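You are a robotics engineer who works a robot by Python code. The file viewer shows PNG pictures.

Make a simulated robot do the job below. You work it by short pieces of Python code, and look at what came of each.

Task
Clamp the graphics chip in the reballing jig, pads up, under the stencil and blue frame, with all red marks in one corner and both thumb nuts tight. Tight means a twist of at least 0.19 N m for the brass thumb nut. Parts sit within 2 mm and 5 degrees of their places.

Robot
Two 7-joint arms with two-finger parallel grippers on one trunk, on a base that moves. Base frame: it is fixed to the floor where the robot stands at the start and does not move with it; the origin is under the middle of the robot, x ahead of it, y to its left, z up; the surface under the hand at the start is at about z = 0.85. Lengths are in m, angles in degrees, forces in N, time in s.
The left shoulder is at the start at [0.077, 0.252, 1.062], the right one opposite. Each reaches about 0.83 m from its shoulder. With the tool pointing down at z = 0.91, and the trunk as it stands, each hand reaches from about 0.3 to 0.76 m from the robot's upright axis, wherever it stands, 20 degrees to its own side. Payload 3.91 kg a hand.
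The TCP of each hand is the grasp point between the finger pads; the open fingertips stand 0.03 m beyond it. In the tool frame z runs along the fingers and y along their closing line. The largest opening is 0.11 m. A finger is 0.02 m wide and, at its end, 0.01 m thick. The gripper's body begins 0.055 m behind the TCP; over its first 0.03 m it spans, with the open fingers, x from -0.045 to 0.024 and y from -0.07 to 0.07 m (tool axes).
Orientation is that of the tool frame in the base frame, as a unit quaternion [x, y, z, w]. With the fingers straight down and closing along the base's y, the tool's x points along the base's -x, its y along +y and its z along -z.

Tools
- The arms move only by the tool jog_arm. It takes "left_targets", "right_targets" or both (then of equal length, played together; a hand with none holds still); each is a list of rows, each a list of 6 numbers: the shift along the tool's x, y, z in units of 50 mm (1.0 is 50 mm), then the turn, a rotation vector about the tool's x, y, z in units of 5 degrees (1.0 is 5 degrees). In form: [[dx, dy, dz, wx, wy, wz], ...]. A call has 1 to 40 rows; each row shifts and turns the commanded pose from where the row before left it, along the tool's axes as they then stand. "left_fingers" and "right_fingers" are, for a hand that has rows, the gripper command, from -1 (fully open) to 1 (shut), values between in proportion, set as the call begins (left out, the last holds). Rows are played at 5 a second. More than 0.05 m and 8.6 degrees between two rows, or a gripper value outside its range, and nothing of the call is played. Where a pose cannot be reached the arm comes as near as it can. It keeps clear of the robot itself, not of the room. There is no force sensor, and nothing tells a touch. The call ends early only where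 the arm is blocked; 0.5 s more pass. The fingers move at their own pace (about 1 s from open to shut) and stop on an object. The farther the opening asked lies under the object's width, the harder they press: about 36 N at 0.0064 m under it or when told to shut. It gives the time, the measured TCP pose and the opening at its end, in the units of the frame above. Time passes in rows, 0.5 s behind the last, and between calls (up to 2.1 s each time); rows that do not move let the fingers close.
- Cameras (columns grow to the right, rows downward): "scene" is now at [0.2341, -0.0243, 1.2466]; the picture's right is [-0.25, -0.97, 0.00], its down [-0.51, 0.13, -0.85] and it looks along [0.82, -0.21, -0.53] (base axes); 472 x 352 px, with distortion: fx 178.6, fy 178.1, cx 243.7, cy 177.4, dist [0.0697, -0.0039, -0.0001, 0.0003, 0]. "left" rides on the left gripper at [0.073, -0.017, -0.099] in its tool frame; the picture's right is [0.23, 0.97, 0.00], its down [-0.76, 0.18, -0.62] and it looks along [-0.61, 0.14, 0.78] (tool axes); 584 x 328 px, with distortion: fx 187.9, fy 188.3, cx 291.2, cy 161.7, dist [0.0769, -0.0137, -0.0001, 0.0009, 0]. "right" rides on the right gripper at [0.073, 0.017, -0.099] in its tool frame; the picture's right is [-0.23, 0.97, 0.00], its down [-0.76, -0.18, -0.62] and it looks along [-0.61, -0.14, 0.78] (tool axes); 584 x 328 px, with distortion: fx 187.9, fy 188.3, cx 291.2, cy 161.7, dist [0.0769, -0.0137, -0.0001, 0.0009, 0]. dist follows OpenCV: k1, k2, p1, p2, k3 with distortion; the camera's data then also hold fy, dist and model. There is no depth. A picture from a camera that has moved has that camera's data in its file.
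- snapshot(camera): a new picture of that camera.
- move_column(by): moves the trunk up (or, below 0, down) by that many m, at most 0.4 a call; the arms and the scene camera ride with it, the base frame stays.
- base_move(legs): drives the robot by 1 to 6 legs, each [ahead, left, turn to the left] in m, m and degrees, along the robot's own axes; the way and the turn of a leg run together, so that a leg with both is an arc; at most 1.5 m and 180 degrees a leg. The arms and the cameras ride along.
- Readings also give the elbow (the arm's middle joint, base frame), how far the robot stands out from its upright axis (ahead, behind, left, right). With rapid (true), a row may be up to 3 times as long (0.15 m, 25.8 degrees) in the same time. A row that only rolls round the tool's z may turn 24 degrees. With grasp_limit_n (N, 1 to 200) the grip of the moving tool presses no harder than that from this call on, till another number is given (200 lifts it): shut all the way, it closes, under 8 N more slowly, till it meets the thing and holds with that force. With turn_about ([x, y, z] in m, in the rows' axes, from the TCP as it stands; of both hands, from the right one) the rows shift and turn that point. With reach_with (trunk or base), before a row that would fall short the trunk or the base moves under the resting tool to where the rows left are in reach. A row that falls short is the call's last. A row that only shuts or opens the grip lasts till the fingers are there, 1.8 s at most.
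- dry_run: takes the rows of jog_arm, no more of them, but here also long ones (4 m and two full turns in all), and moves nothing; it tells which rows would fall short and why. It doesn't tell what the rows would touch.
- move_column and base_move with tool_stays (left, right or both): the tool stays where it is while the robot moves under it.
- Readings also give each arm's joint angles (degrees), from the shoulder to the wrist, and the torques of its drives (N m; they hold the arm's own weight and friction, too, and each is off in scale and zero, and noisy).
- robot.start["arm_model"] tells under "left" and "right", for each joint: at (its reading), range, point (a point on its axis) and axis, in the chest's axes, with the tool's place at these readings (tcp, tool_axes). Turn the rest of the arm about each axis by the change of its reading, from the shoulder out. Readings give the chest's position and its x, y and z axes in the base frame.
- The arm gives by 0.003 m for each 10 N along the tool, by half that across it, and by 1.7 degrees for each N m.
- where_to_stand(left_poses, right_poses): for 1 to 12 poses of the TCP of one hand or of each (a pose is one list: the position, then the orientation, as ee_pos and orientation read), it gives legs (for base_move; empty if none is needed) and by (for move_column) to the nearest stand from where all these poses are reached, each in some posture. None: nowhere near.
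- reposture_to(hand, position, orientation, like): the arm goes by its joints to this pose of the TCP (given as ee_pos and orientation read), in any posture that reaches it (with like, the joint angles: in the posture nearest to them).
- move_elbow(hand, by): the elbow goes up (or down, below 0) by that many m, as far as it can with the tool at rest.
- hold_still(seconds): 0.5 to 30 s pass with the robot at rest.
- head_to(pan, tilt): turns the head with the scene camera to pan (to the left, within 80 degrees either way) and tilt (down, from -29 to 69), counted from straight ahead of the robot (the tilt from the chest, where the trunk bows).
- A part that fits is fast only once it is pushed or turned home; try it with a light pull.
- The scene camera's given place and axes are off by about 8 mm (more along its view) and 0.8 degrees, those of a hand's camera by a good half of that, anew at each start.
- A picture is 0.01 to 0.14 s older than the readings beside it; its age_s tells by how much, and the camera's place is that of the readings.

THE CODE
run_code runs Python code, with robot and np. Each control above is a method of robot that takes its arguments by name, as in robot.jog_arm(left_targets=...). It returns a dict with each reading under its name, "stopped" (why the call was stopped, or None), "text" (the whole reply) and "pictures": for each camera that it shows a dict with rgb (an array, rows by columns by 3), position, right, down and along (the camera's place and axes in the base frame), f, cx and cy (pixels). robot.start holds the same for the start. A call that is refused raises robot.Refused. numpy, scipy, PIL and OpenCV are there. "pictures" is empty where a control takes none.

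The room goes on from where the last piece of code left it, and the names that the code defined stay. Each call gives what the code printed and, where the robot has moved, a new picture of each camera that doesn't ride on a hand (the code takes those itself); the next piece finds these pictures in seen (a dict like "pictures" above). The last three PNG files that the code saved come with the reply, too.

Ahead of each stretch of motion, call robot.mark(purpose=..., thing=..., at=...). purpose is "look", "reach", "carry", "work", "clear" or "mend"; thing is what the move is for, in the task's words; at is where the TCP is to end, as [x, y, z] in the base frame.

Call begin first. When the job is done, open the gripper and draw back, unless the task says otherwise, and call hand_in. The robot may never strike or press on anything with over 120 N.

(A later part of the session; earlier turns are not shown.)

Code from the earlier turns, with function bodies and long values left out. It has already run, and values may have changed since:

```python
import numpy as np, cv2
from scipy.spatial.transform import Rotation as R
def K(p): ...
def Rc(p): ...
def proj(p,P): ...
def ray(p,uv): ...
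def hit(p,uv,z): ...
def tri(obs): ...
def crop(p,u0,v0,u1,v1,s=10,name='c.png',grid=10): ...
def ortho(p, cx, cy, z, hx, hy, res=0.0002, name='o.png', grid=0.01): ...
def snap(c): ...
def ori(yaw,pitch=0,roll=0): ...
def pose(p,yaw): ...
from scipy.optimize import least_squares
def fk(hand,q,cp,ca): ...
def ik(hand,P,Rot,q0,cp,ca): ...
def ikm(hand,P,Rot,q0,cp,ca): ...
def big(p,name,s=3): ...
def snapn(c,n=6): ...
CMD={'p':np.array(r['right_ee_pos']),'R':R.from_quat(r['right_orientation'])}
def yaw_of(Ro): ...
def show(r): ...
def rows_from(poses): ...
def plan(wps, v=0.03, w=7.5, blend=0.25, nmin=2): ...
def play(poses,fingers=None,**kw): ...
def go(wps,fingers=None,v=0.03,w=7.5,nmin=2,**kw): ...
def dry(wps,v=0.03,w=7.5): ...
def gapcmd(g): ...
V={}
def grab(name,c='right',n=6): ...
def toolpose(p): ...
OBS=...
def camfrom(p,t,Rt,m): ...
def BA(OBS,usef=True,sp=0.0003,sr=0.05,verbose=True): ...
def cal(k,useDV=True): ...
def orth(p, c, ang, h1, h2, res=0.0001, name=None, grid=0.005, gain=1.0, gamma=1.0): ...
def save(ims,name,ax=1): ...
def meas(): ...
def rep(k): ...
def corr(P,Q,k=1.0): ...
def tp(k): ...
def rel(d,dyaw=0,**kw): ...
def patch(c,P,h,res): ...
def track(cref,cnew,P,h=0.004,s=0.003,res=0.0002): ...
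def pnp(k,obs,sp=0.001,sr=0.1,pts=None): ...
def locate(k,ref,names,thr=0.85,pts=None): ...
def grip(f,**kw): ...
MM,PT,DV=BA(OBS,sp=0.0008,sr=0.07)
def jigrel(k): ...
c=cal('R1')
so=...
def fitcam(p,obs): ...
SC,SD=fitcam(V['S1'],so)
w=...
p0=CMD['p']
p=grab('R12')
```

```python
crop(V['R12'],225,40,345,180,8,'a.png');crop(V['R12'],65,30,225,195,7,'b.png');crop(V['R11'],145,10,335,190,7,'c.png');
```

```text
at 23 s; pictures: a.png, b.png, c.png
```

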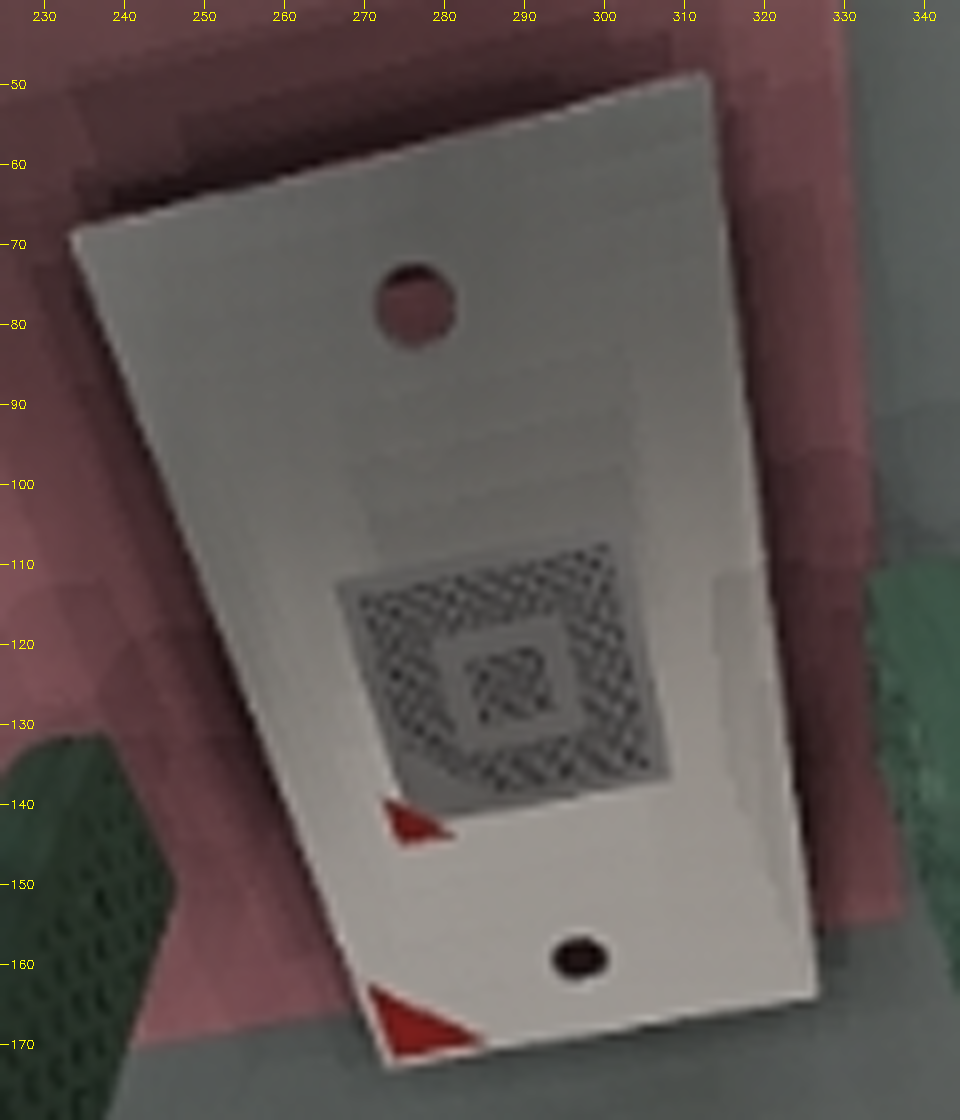

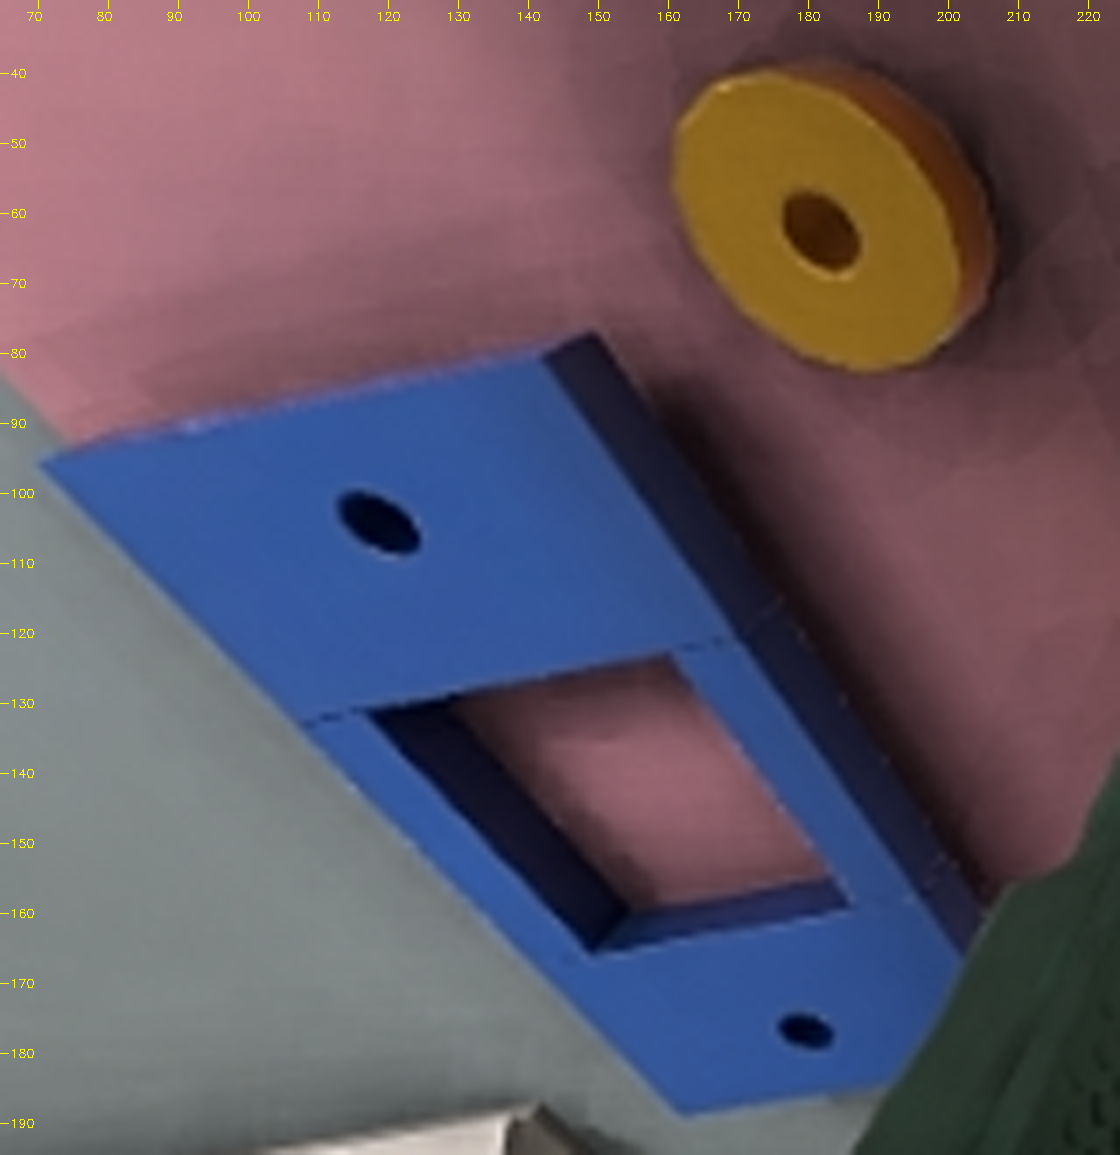

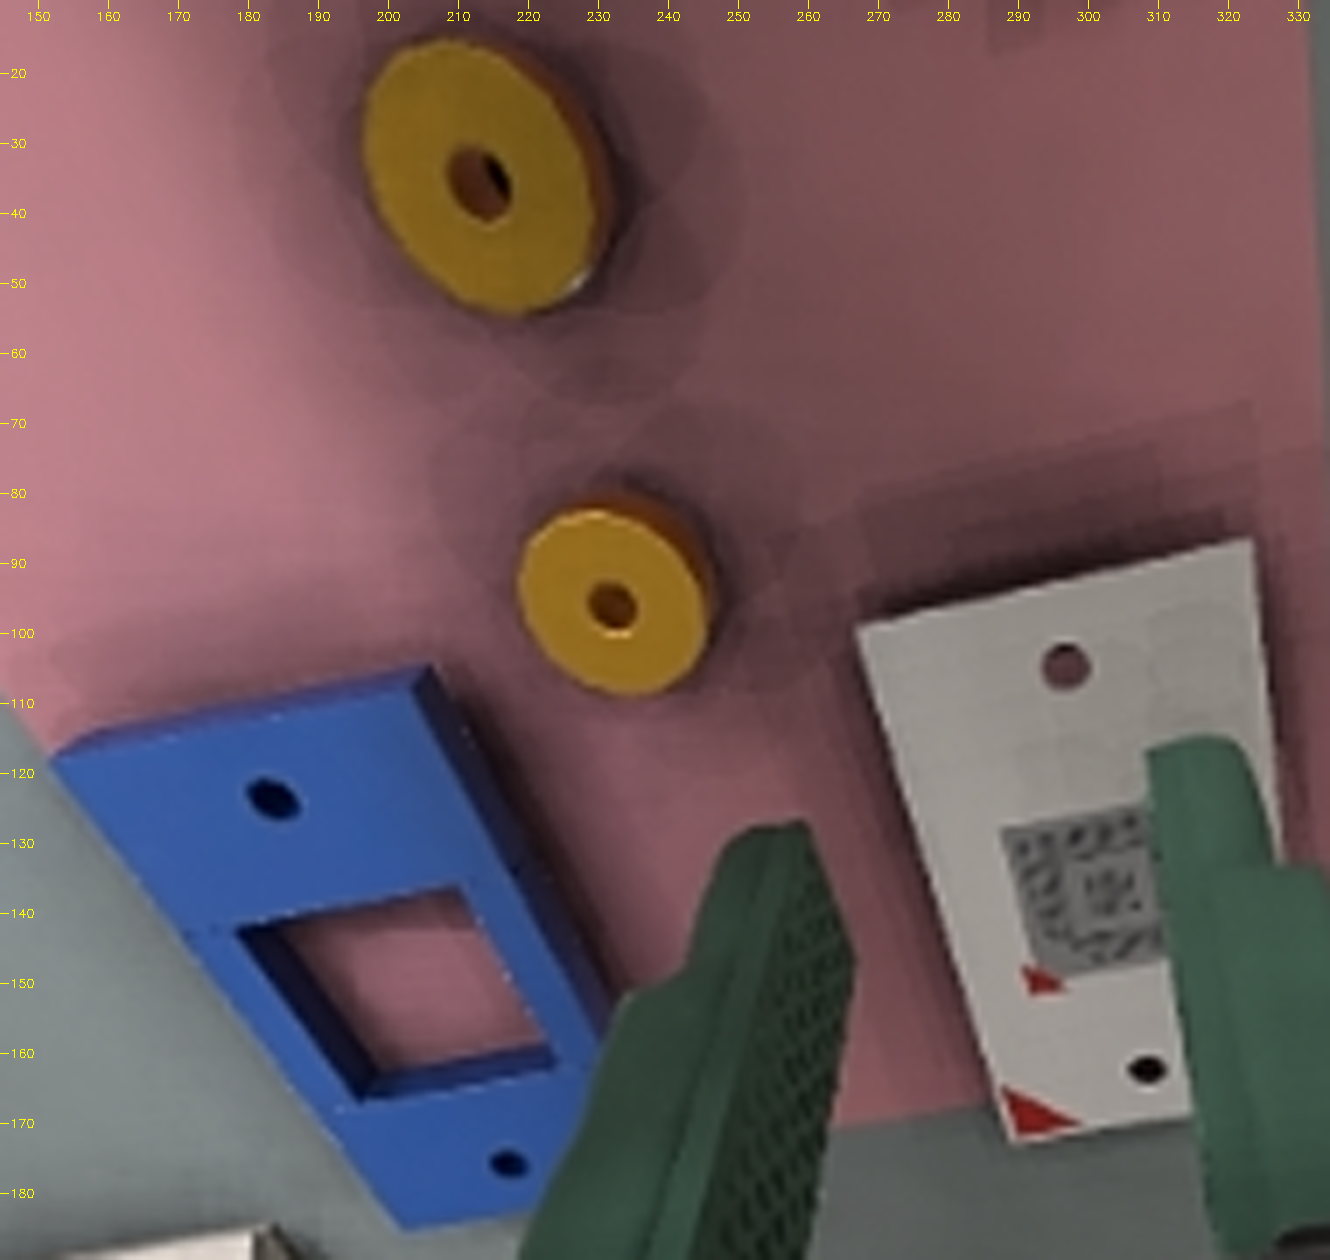

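```python
OBS['R12']={'stN':(276.5,77.6),'stF':(297.0,159.25),'stNR':(233.25,68.25),'stNL':(313.0,48.25),'stFR':(272.5,173.25),'nut2':(181.8,62.5),'frN':(118.6,104.1),'frF':(179.6,176.8),'frNR':(69.8,95.5),'frNL':(141.6,80.2),'frFR':(162.1,189.4)}
OBS['R11']={'nut1':(212.9,35.6),'nut2':(231.9,96.1),'frN':(183.5,123.6),'frF':(217.2,175.8),'frNR':(151.6,118.1),'frNL':(202.9,107.8),'frFR':(201.9,185.5),'stN':(296.8,104.8),'stF':(308.4,162.4),'stNR':(266.6,99.1),'stNL':(323.6,86.2),'stFR':(288.9,173.1)}
OBS['R1'].update({'stN':(318.7,158.8),'stF':(313.1,180.0)})
oldDV=DV
MM,PT,DV=BA(OBS,sp=0.0008,sr=0.07,verbose=False)
for n in PT: print(n,np.round(PT[n],4))
post=np.array([PT[k] for k in ['lpFI','lpNI','rpFI','rpNI','lpFO','lpNO','rpFO','rpNO']]); JC=post.mean(0)
d=post[[0,1,4,5]].mean(0)-post[[2,3,6,7]].mean(0); JA=np.degrees(np.arctan2(d[1],d[0]))-90; print(JC,JA)
E1=np.array([np.cos(np.radians(JA)),np.sin(np.radians(JA)),0]);E2=np.array([-E1[1],E1[0],0])
t,Rt=tp('R12');print(t,yaw_of(Rt),t-CMD['p'])
for n in ['stN','stF','stNR','stNL','stFR']: print(n,np.round(Rt.inv().apply(PT[n]-t)*1e3,2))
d=PT['stF']-PT['stN'];print(np.linalg.norm(d),np.degrees(np.arctan2(d[1],d[0])))
```

```text
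cost 44.2 m mm [ 0.1   3.12 -2.06] deg [-0.27  0.48 -0.54] sd [0.45 0.37 1.16] [0.11 0.11 0.11] fg [-0.88  0.79  0.1 ]
chip [ 0.6549 -0.2056  0.8511]
chipFL [ 0.6744 -0.1977  0.8503]
chipNL [ 0.648  -0.1848  0.8483]
frF [ 0.7752 -0.247   0.8648]
frFL [ 0.7962 -0.2246  0.8647]
frFR [ 0.7774 -0.2769  0.8646]
frN [ 0.7036 -0.2216  0.8646]
frNL [ 0.7018 -0.1915  0.8643]
frNR [ 0.6835 -0.2439  0.8642]
lpFI [ 0.5781 -0.0866  0.8718]
lpFO [ 0.5866 -0.0634  0.8724]
lpNI [ 0.5236 -0.0675  0.8723]
lpNO [ 0.5315 -0.0443  0.8722]
matFR [ 0.7786 -0.2901  0.8489]
matNL [ 0.6455 -0.0319  0.8498]
matNR [ 0.5797 -0.2204  0.8492]
nut1 [ 0.6656 -0.139   0.8631]
nut2 [ 0.7081 -0.1596  0.8629]
rpFI [ 0.5613 -0.1343  0.8723]
rpFO [ 0.5533 -0.1577  0.8725]
rpNI [ 0.5066 -0.1153  0.8723]
rpNO [ 0.4986 -0.1384  0.872 ]
stF [ 0.8204 -0.1362  0.8612]
stFR [ 0.8205 -0.1653  0.8646]
stN [ 0.7484 -0.1108  0.8615]
stNL [ 0.7466 -0.0804  0.861 ]
stNR [ 0.728  -0.1332  0.8613]
tabF [ 0.5294 -0.1726  0.8548]
tabN [ 0.5074 -0.1647  0.8541]
[ 0.54244976 -0.10095006  0.8722191 ] -19.417051297984145
[ 0.78314986 -0.12453294  0.90497732] -19.241764533081614 [-8.50140887e-04 -5.32940955e-04 -2.26805275e-05]
stN [37.25  1.49 43.56]
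stF [-39.09   1.23  43.74]
stNR [ 49.18 -26.41  43.73]
stNL [48.97 29.58 44.04]
stFR [-48.72 -26.2   40.34]
0.07634353264479123 -19.43589885382173
at 23 s; pictures: none, as the robot has not moved
```

```python
rel(Rt.apply([-0.0009,0.0014,0.0])+[0,0,-0.0172],-0.2,v=0.01)
p=grab('R13');t,Rt=locate('R13','R12',['stN','stF','stNR','stNL','nut2','frN','frF','frNR','frNL','frFR'])
for n in ['stN','stF']: print(n,np.round(Rt.inv().apply(PT[n]-t)*1e3,2))
big(p,'a.png')
```

```text
t 24.4 stop None pos [0.7839, -0.1249, 0.8886] yaw -19.81 tilt [0. 0.] gap 0.0723 | meas-cmd mm [-1.4 -1.9  0.8] deg [ 0.    0.   -0.21]
   q [-39.0, 146.0, 59.0, 73.0, 111.3, -76.1, 51.6] tau [17.61, 1.63, 5.46, -1.66, -0.02, 0.01, -0.06] chest [0.2195, 0.1587, 1.0721]
R13 pnp dv [-0.65  0.85  0.03] [-0.01 -0.02 -0.07] res {'stN': [0.0, -0.2], 'stF': [0.0, -0.0], 'stNR': [0.0, 0.1], 'stNL': [-0.0, 0.1], 'nut2': [0.1, -0.0], 'frN': [-0.0, 0.0], 'frF': [-0.1, 0.0], 'frNR': [0.0, -0.1], 'frNL': [-0.1, -0.0], 'frFR': [0.1, 0.1]}
  tool [ 0.7851 -0.1234  0.8875] yaw -19.79 tilt [-0.04  0.03] -cmd [-0.18 -0.45 -0.25]
stN [38.77 -0.55 26.13]
stF [-37.57  -0.08  26.31]
at 24 s; pictures: scene, a.png
```

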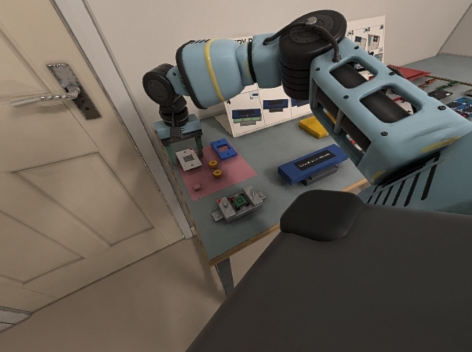

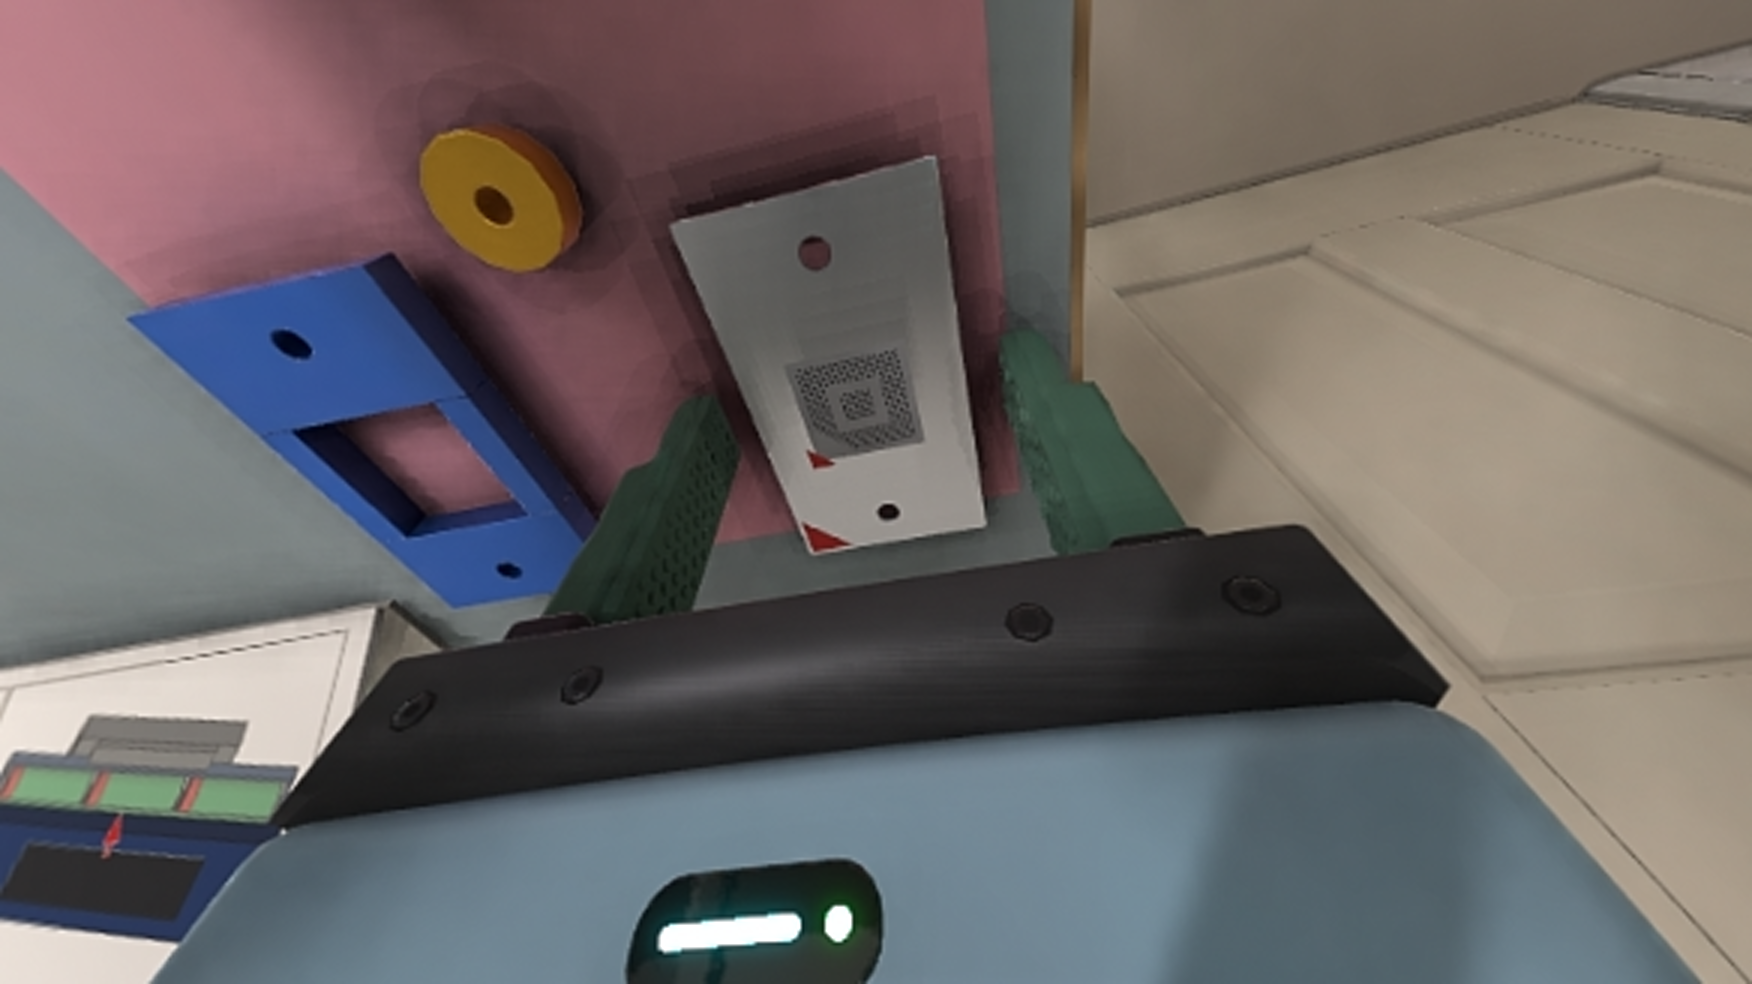

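```python
grip(1,grasp_limit_n=7.5)
p=grab('R14');t,Rt=locate('R14','R13',['nut2','frN','frF','frNR','frNL','frFR'])
for n in ['stN','stF']:
    uv,sc=track(cal('R13'),cal('R14'),PT[n]); print(n,uv,sc,np.round(Rt.inv().apply(hit(cal('R14'),uv,PT[n][2])-t)*1e3,2))
crop(p,210,40,350,195,7,'a.png');
```

```text
t 26.2 stop None pos [0.784, -0.1248, 0.8885] yaw -19.81 tilt [0. 0.] gap 0.0554 | meas-cmd mm [-1.3 -1.8  0.7] deg [ 0.    0.   -0.21]
   q [-39.0, 146.1, 59.0, 72.9, 111.3, -76.1, 51.6] tau [17.97, 1.56, 5.55, -1.55, -0.06, -0.04, -0.03] chest [0.2195, 0.1587, 1.0721]
R14 pnp dv [-0.58  0.92 -0.03] [-0.   -0.   -0.07] res {'nut2': [-0.0, 0.1], 'frN': [0.1, 0.0], 'frF': [0.1, 0.0], 'frNR': [-0.1, -0.1], 'frNL': [0.1, -0.1], 'frFR': [-0.1, 0.0]}
  tool [ 0.7854 -0.1234  0.8873] yaw -19.78 tilt [-0.07  0.02] -cmd [ 0.09 -0.38 -0.53]
stN [272.20636865  83.14012315] 0.9774402 [39.06  0.14 25.87]
stF [295.95706853 170.14109461] 0.9949275 [-37.33   0.16  26.02]
at 26 s; pictures: scene, a.png
```

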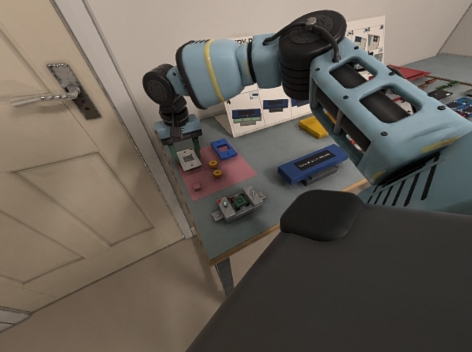

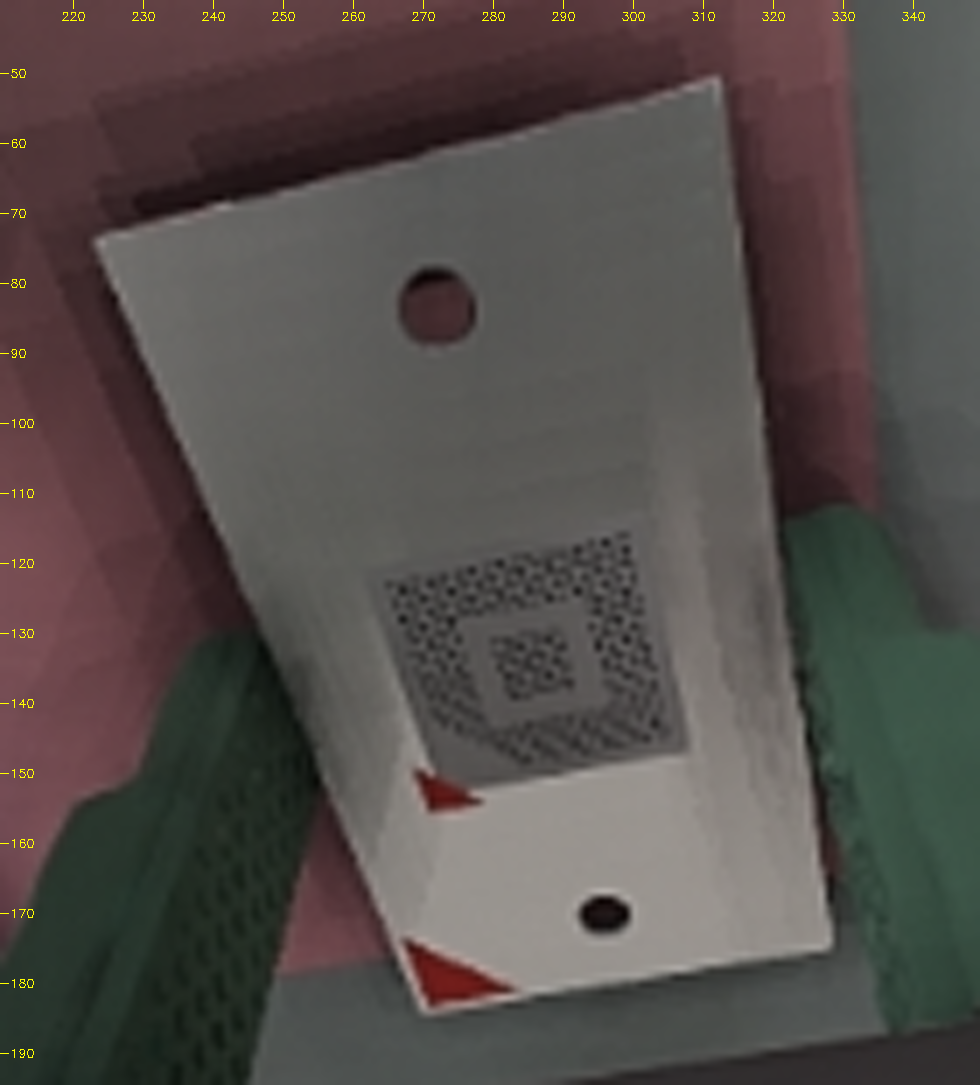

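```python
def on_vertical(c,uv,P):
    s=least_squares(lambda z:proj(c,[P[0],P[1],z[0]])-uv,[0.89],x_scale=0.001); return s.x[0],np.round(s.fun,1)
SL=JC+0.0382*E2;SR=JC-0.0382*E2
print(on_vertical(cal('R4'),(550.8,135.9),SR),on_vertical(cal('R4'),(499.8,217.5),SL),on_vertical(cal('R7'),(339.2,129.3),SL))
print(tri([(cal('R4'),(499.8,217.5)),(cal('R7'),(339.2,129.3))]),SL)
```

```text
(np.float64(0.8930591558895713), array([-0.3,  0.7])) (np.float64(0.892928171238703), array([-0.9,  0.9])) (np.float64(0.8926187648084284), array([ 0.2, -0.1]))
(array([ 0.55467623, -0.06519323,  0.89280453]), [array([-0.2,  0.4]), array([-0.4, -0.3])]) [ 0.55514904 -0.06492273  0.8722191 ]
at 26 s; pictures: none, as the robot has not moved
```

```python
Q=ori(JA+90); T=JC-Q.apply([0.00087,0.00015,0]); T[2]=0.924; print(T)
robot.mark(purpose='carry',thing='stencil',at=[float(T[0]),float(T[1]),0.899])
p0=CMD['p']
go([(p0+[0,0,0.03],CMD['R']),([0.75,-0.12,0.945],ori(-7)),([0.56,-0.103,0.948],ori(JA+84)),(T+[0,0,0.014],Q),(T,Q)],v=0.025)
p=grab('R15');rep('R15');crop(p,200,30,370,200,7,'a.png');big(p,'b.png');q=grab('S15','scene');crop(q,200,160,280,230,12,'c.png');
```

```text
[ 0.54288045 -0.10017941  0.924     ]
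t 29.8 stop None pos [0.5434, -0.1029, 0.924] yaw 70.37 tilt [-0.35 -0.1 ] gap 0.0554 | meas-cmd mm [ 0.5 -2.7  0. ] deg [-0.11  0.35 -0.21]
   q [-24.8, 119.3, 63.5, 132.5, 103.7, -81.9, -3.6] tau [10.36, 3.23, 5.38, -0.62, -0.09, -0.07, 0.0] chest [0.2204, 0.1582, 1.0709]
R15 tool [ 0.5434 -0.1018  0.9243] yaw 70.53 tilt [-0.44  0.01] | -cmd [ 0.51 -1.64  0.3 ] [ 0.01  0.44 -0.05]
at 30 s; pictures: scene, a.png, b.png, c.png
```

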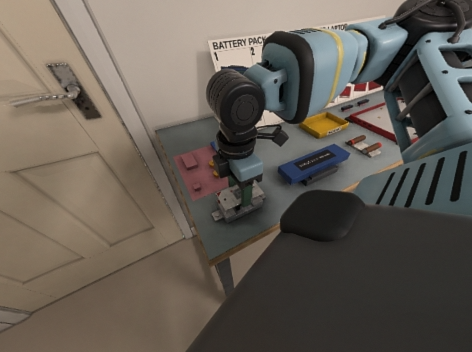

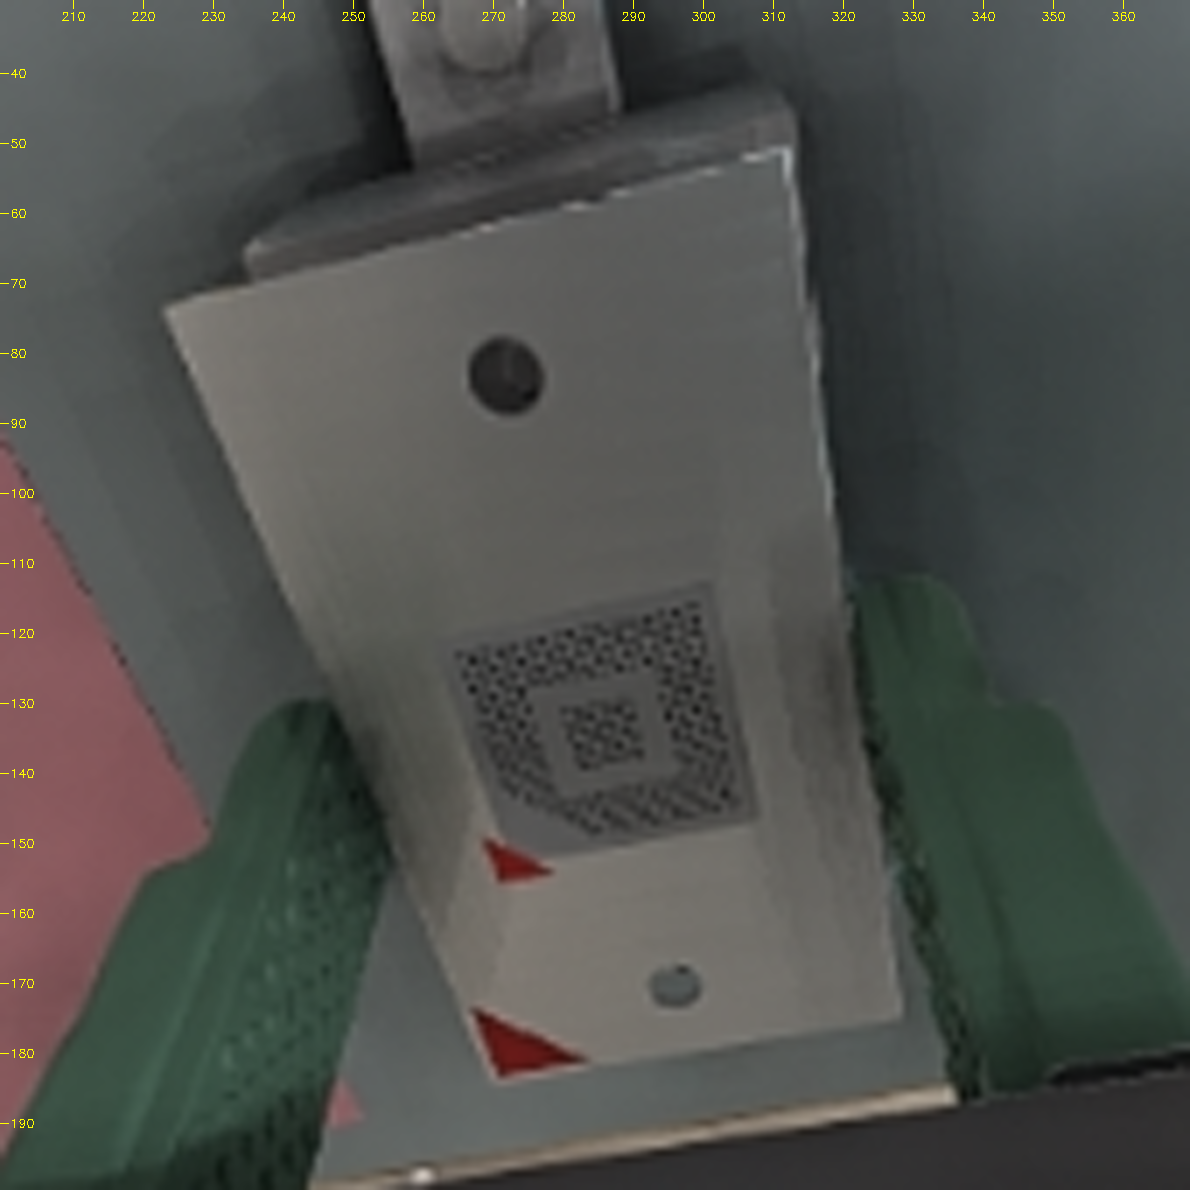

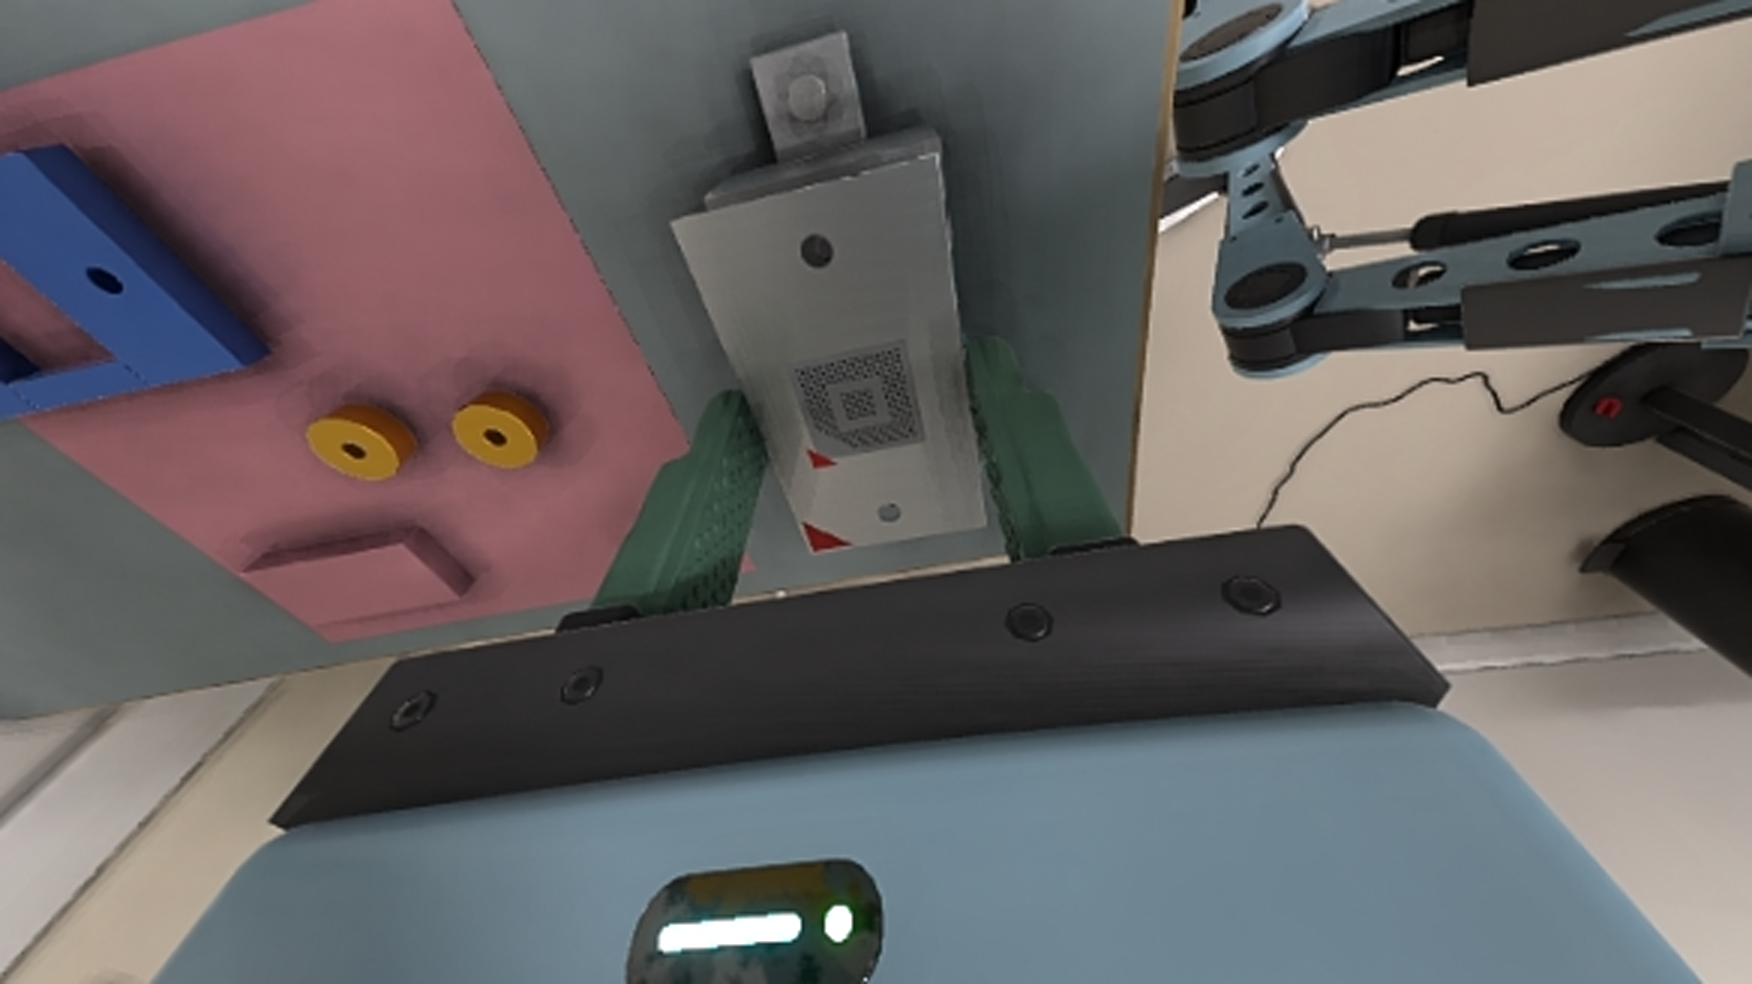

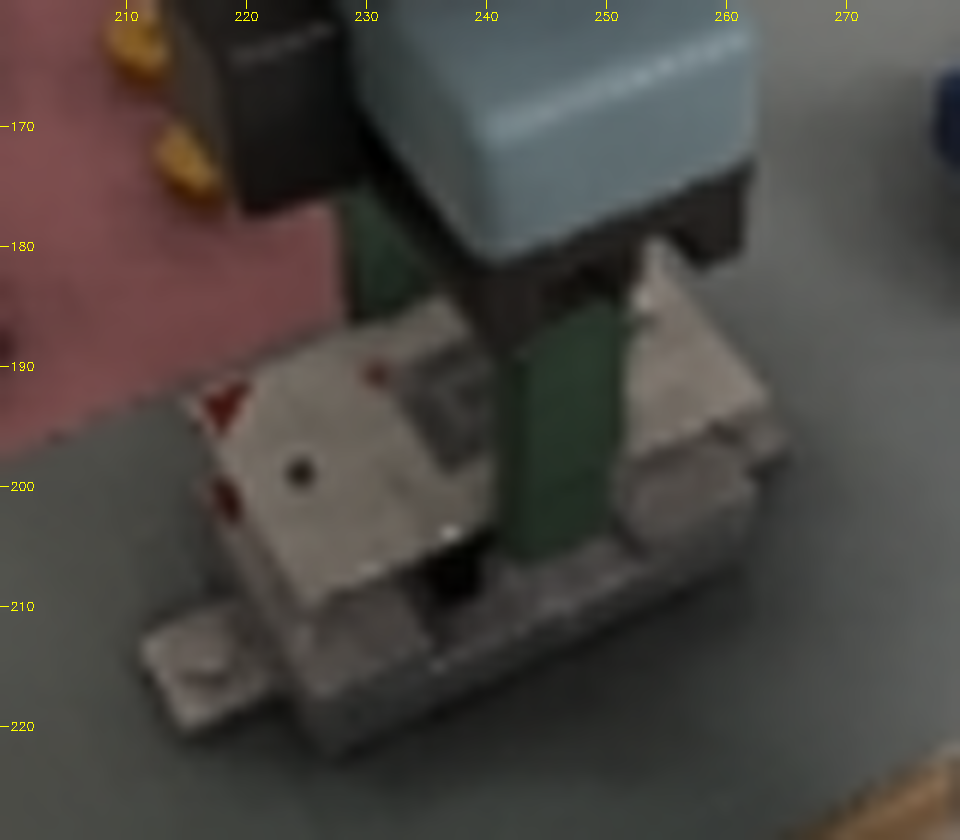

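```python
p=dict(V['R15']);p['rgb']=(255*(p['rgb']/255.)**0.6).astype(np.uint8)
crop(p,220,0,330,100,12,'a.png');crop(p,0,40,200,170,7,'b.png');
```

```text
at 30 s; pictures: a.png, b.png
```

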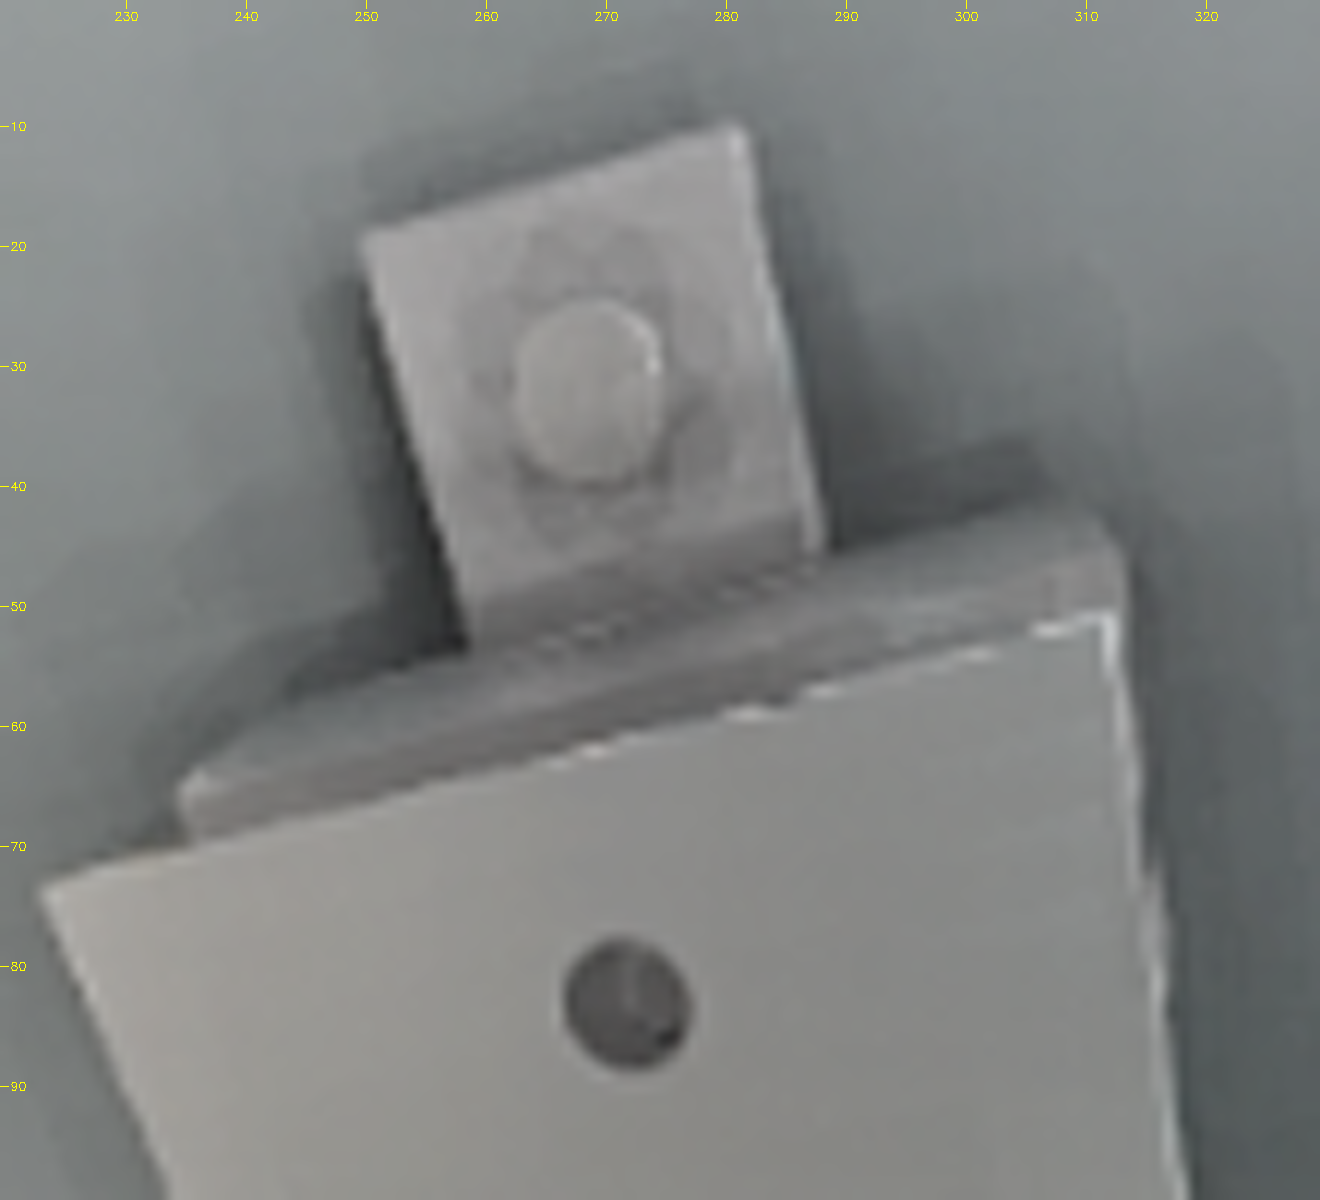

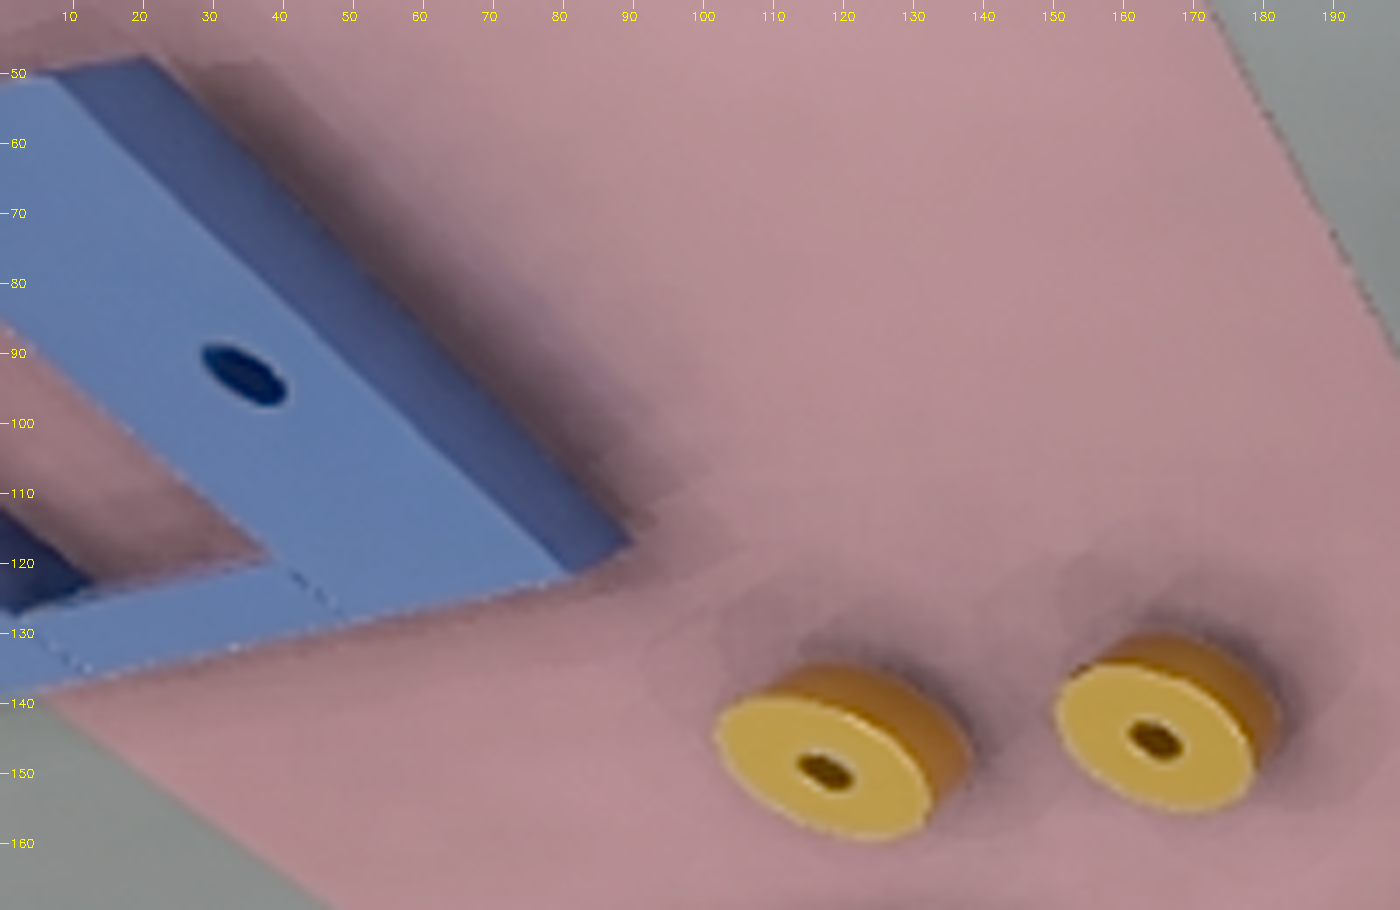

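```python
def px(x,y,u0,v0,s): return (u0+x/s-0.5,v0+y/s-0.5)
OBS['R15']={'tabF':px(359,233,220,0,12),'tabN':px(744,118,220,0,12),'rpFO':px(174,787,220,0,12),'rpNO':px(1125,548,220,0,12),
 'frN':px(244,375,0,40,7),'frNR':px(45,75,0,40,7),'frNL':px(574,577,0,40,7),'nut2':px(825,772,0,40,7),'nut1':px(1156,740,0,40,7),'matNL':px(363,1120,200,30,7)}
def refit(verbose=False):
    global MM,PT,DV,JC,JA,E1,E2,SL,SR
    MM,PT,DV=BA(OBS,sp=0.0008,sr=0.07,verbose=verbose)
    post=np.array([PT[k] for k in ['lpFI','lpNI','rpFI','rpNI','lpFO','lpNO','rpFO','rpNO']]); JC=post.mean(0)
    d=post[[0,1,4,5]].mean(0)-post[[2,3,6,7]].mean(0); JA=np.degrees(np.arctan2(d[1],d[0]))-90; print(JC,JA)
    E1=np.array([np.cos(np.radians(JA)),np.sin(np.radians(JA)),0]);E2=np.array([-E1[1],E1[0],0]);SL=JC+0.0382*E2;SR=JC-0.0382*E2
refit()
t,Rt=pnp('R15',OBS['R15']);jigrel('R15')
def J(P): return np.round(np.array([(P-JC)@E1,(P-JC)@E2,(P-JC)[2]])*1e3,2)
def intool(uv,z):
    c=camfrom(V['R1'],np.zeros(3),R.identity(),MM); return hit(c,uv,z)
hN=intool(px(628,1004,220,0,12),0.0259);hF=intool(px(676,986,200,30,7),0.026);print(hN,hF)
print(J(t+Rt.apply(hN)),J(t+Rt.apply(hF)))
print(proj(cal('R15'),[SR[0],SR[1],0.8928]),proj(cal('R15'),[SL[0],SL[1],0.8928]))
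```

```text
cost 51.0 m mm [ 0.24  3.17 -2.17] deg [-0.29  0.47 -0.54] sd [0.42 0.32 1.14] [0.1 0.1 0.1] fg [-0.87  0.83  0.1 ]
[ 0.54226273 -0.10102827  0.87241569] -19.42033858720255
R15 pnp dv [ 0.61 -0.07 -0.02] [ 0.01 -0.02 -0.12] res {'tabF': [0.1, -0.1], 'tabN': [0.1, 0.3], 'rpFO': [-0.1, 0.4], 'rpNO': [-0.2, -0.3], 'frN': [-0.1, 0.1], 'frNR': [0.1, -0.3], 'frNL': [-0.1, 0.0], 'nut2': [0.0, -0.1], 'nut1': [0.0, 0.1], 'matNL': [0.2, -0.0]}
  tool [ 0.544  -0.1019  0.9243] yaw 70.42 tilt [-0.42  0.02] -cmd [ 1.12 -1.71  0.28]
tool rel jig mm [ 1.92 -0.23 51.87] dyaw 89.84 tilt [-0.41 -0.12]
[ 3.91370079e-02 -9.85623265e-05  2.59000000e-02] [-0.03764772  0.0001997   0.026     ]
[  1.73 -39.43  26.05] [ 1.65 37.36 25.79]
[275.44395156  81.84096047] [297.83553788 166.86214276]
at 30 s; pictures: none, as the robot has not moved
```

```python
rel(-0.0017*E1+0.001*E2+[0,0,-0.003],0.1)
N15=list(OBS['R15'])
p=grab('R16');t,Rt=locate('R16','R15',N15);jigrel('R16')
print(J(t+Rt.apply(hN)),J(t+Rt.apply(hF)))
def gcrop(k,*a,g=0.6,**kw):
    p=dict(V[k]);p['rgb']=(255*(p['rgb']/255.)**g).astype(np.uint8);return crop(p,*a,**kw)
def holes(k,name='a.png'): save([gcrop(k,257,68,287,98,20,None),gcrop(k,281,155,311,185,20,None)],name)
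holes('R16')
```

```text
t 30.9 stop None pos [0.5415, -0.0987, 0.921] yaw 70.21 tilt [-0.32  0.06] gap 0.0554 | meas-cmd mm [-0.1 -0.   0. ] deg [ 0.05  0.32 -0.47]
   q [-25.1, 119.6, 63.3, 132.9, 103.3, -81.4, -2.9] tau [10.36, 2.88, 5.25, -0.58, -0.12, -0.06, -0.05] chest [0.2205, 0.1582, 1.0709]
R16 pnp dv [ 0.33 -0.31 -2.03] [-0.01  0.04 -0.04] res {'rpFO': [-0.3, -1.8], 'rpNO': [0.1, 0.3], 'frN': [-0.0, -0.2], 'frNL': [0.0, 0.1], 'nut2': [0.1, 0.2], 'nut1': [0.1, 0.1], 'matNL': [-0.8, -0.2]}
  tool [ 0.543  -0.0994  0.9202] yaw 70.35 tilt [-0.31 -0.13] -cmd [ 1.36 -0.68 -0.76]
tool rel jig mm [ 0.11  1.82 47.83] dyaw 89.77 tilt [-0.26 -0.22]
[ -0.07 -37.42  22.08] [-0.05 39.36 21.68]
at 31 s; pictures: scene, a.png
```

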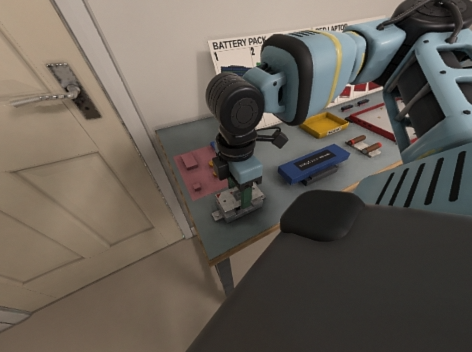

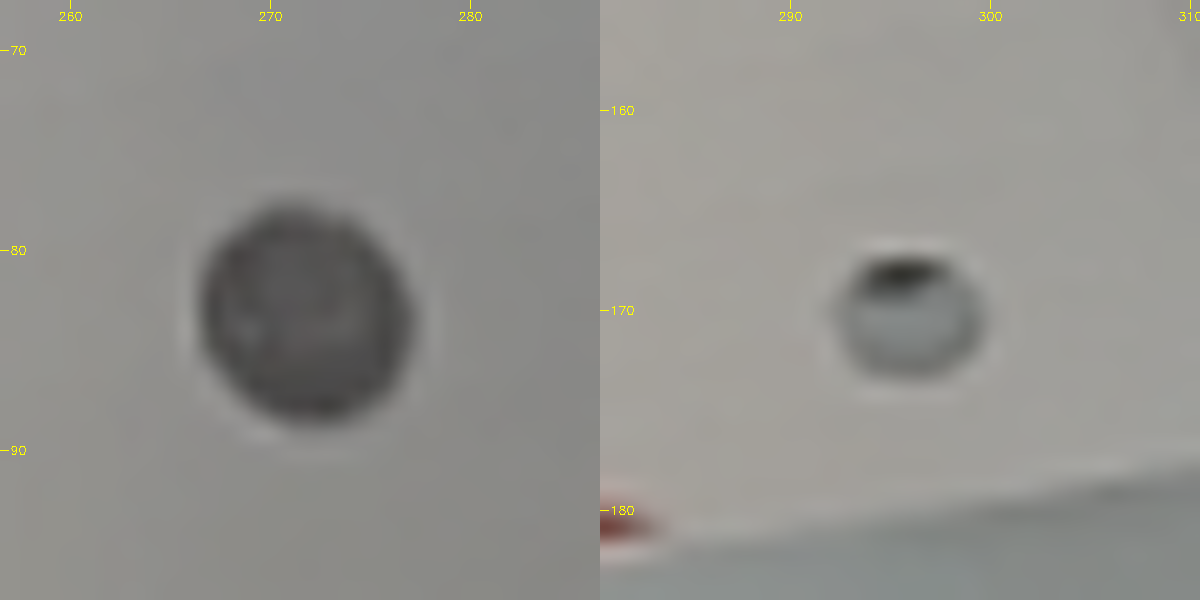

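```python
def track(cref,cnew,P,h=0.003,s=0.003,res=0.0002):
    A,o1=patch(cref,P,h,res);B,o2=patch(cnew,P,h+s,res)
    uv=proj(cnew,P)
    if not(o1 and 3<uv[0]<580 and 3<uv[1]<324): return None,0
    A=cv2.GaussianBlur(A,(0,0),1.5);B=cv2.GaussianBlur(B,(0,0),1.5)
    m=cv2.matchTemplate(B,A,cv2.TM_CCOEFF_NORMED); i,j=np.unravel_index(m.argmax(),m.shape)
    if i in(0,m.shape[0]-1) or j in (0,m.shape[1]-1): return None,0
    di=.5*(m[i-1,j]-m[i+1,j])/(m[i-1,j]-2*m[i,j]+m[i+1,j]);dj=.5*(m[i,j-1]-m[i,j+1])/(m[i,j-1]-2*m[i,j]+m[i,j+1])
    c0=(m.shape[0]-1)/2
    return proj(cnew,np.array(P)+[(i+di-c0)*res,(j+dj-c0)*res,0]),m[i,j]
N15=['tabF','tabN','frN','frNL','nut1','nut2']
t,Rt=locate('R16','R15',N15);jigrel('R16')
print(J(t+Rt.apply(hN)),J(t+Rt.apply(hF)))
print(proj(cal('R16'),[SR[0],SR[1],0.8928]),proj(cal('R16'),[SL[0],SL[1],0.8928]))
gcrop('R16',220,0,330,100,12,'a.png');
```

```text
R16 pnp dv [-0.21 -0.35 -1.53] [0.04 0.05 0.02] res {'tabF': [-0.1, 0.4], 'tabN': [0.0, -0.3], 'frN': [0.2, -0.1], 'frNL': [-0.1, -0.0], 'nut1': [-0.1, 0.0], 'nut2': [0.0, 0.1]}
  tool [ 0.5424 -0.0994  0.9207] yaw 70.40 tilt [-0.32 -0.08] -cmd [ 0.82 -0.72 -0.25]
tool rel jig mm [-0.39  1.59 48.33] dyaw 89.82 tilt [-0.28 -0.18]
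[ -0.54 -37.62  22.55] [-0.6  39.16 22.21]
[271.03017598  81.39874852] [295.15696335 168.35683804]
at 31 s; pictures: a.png
```

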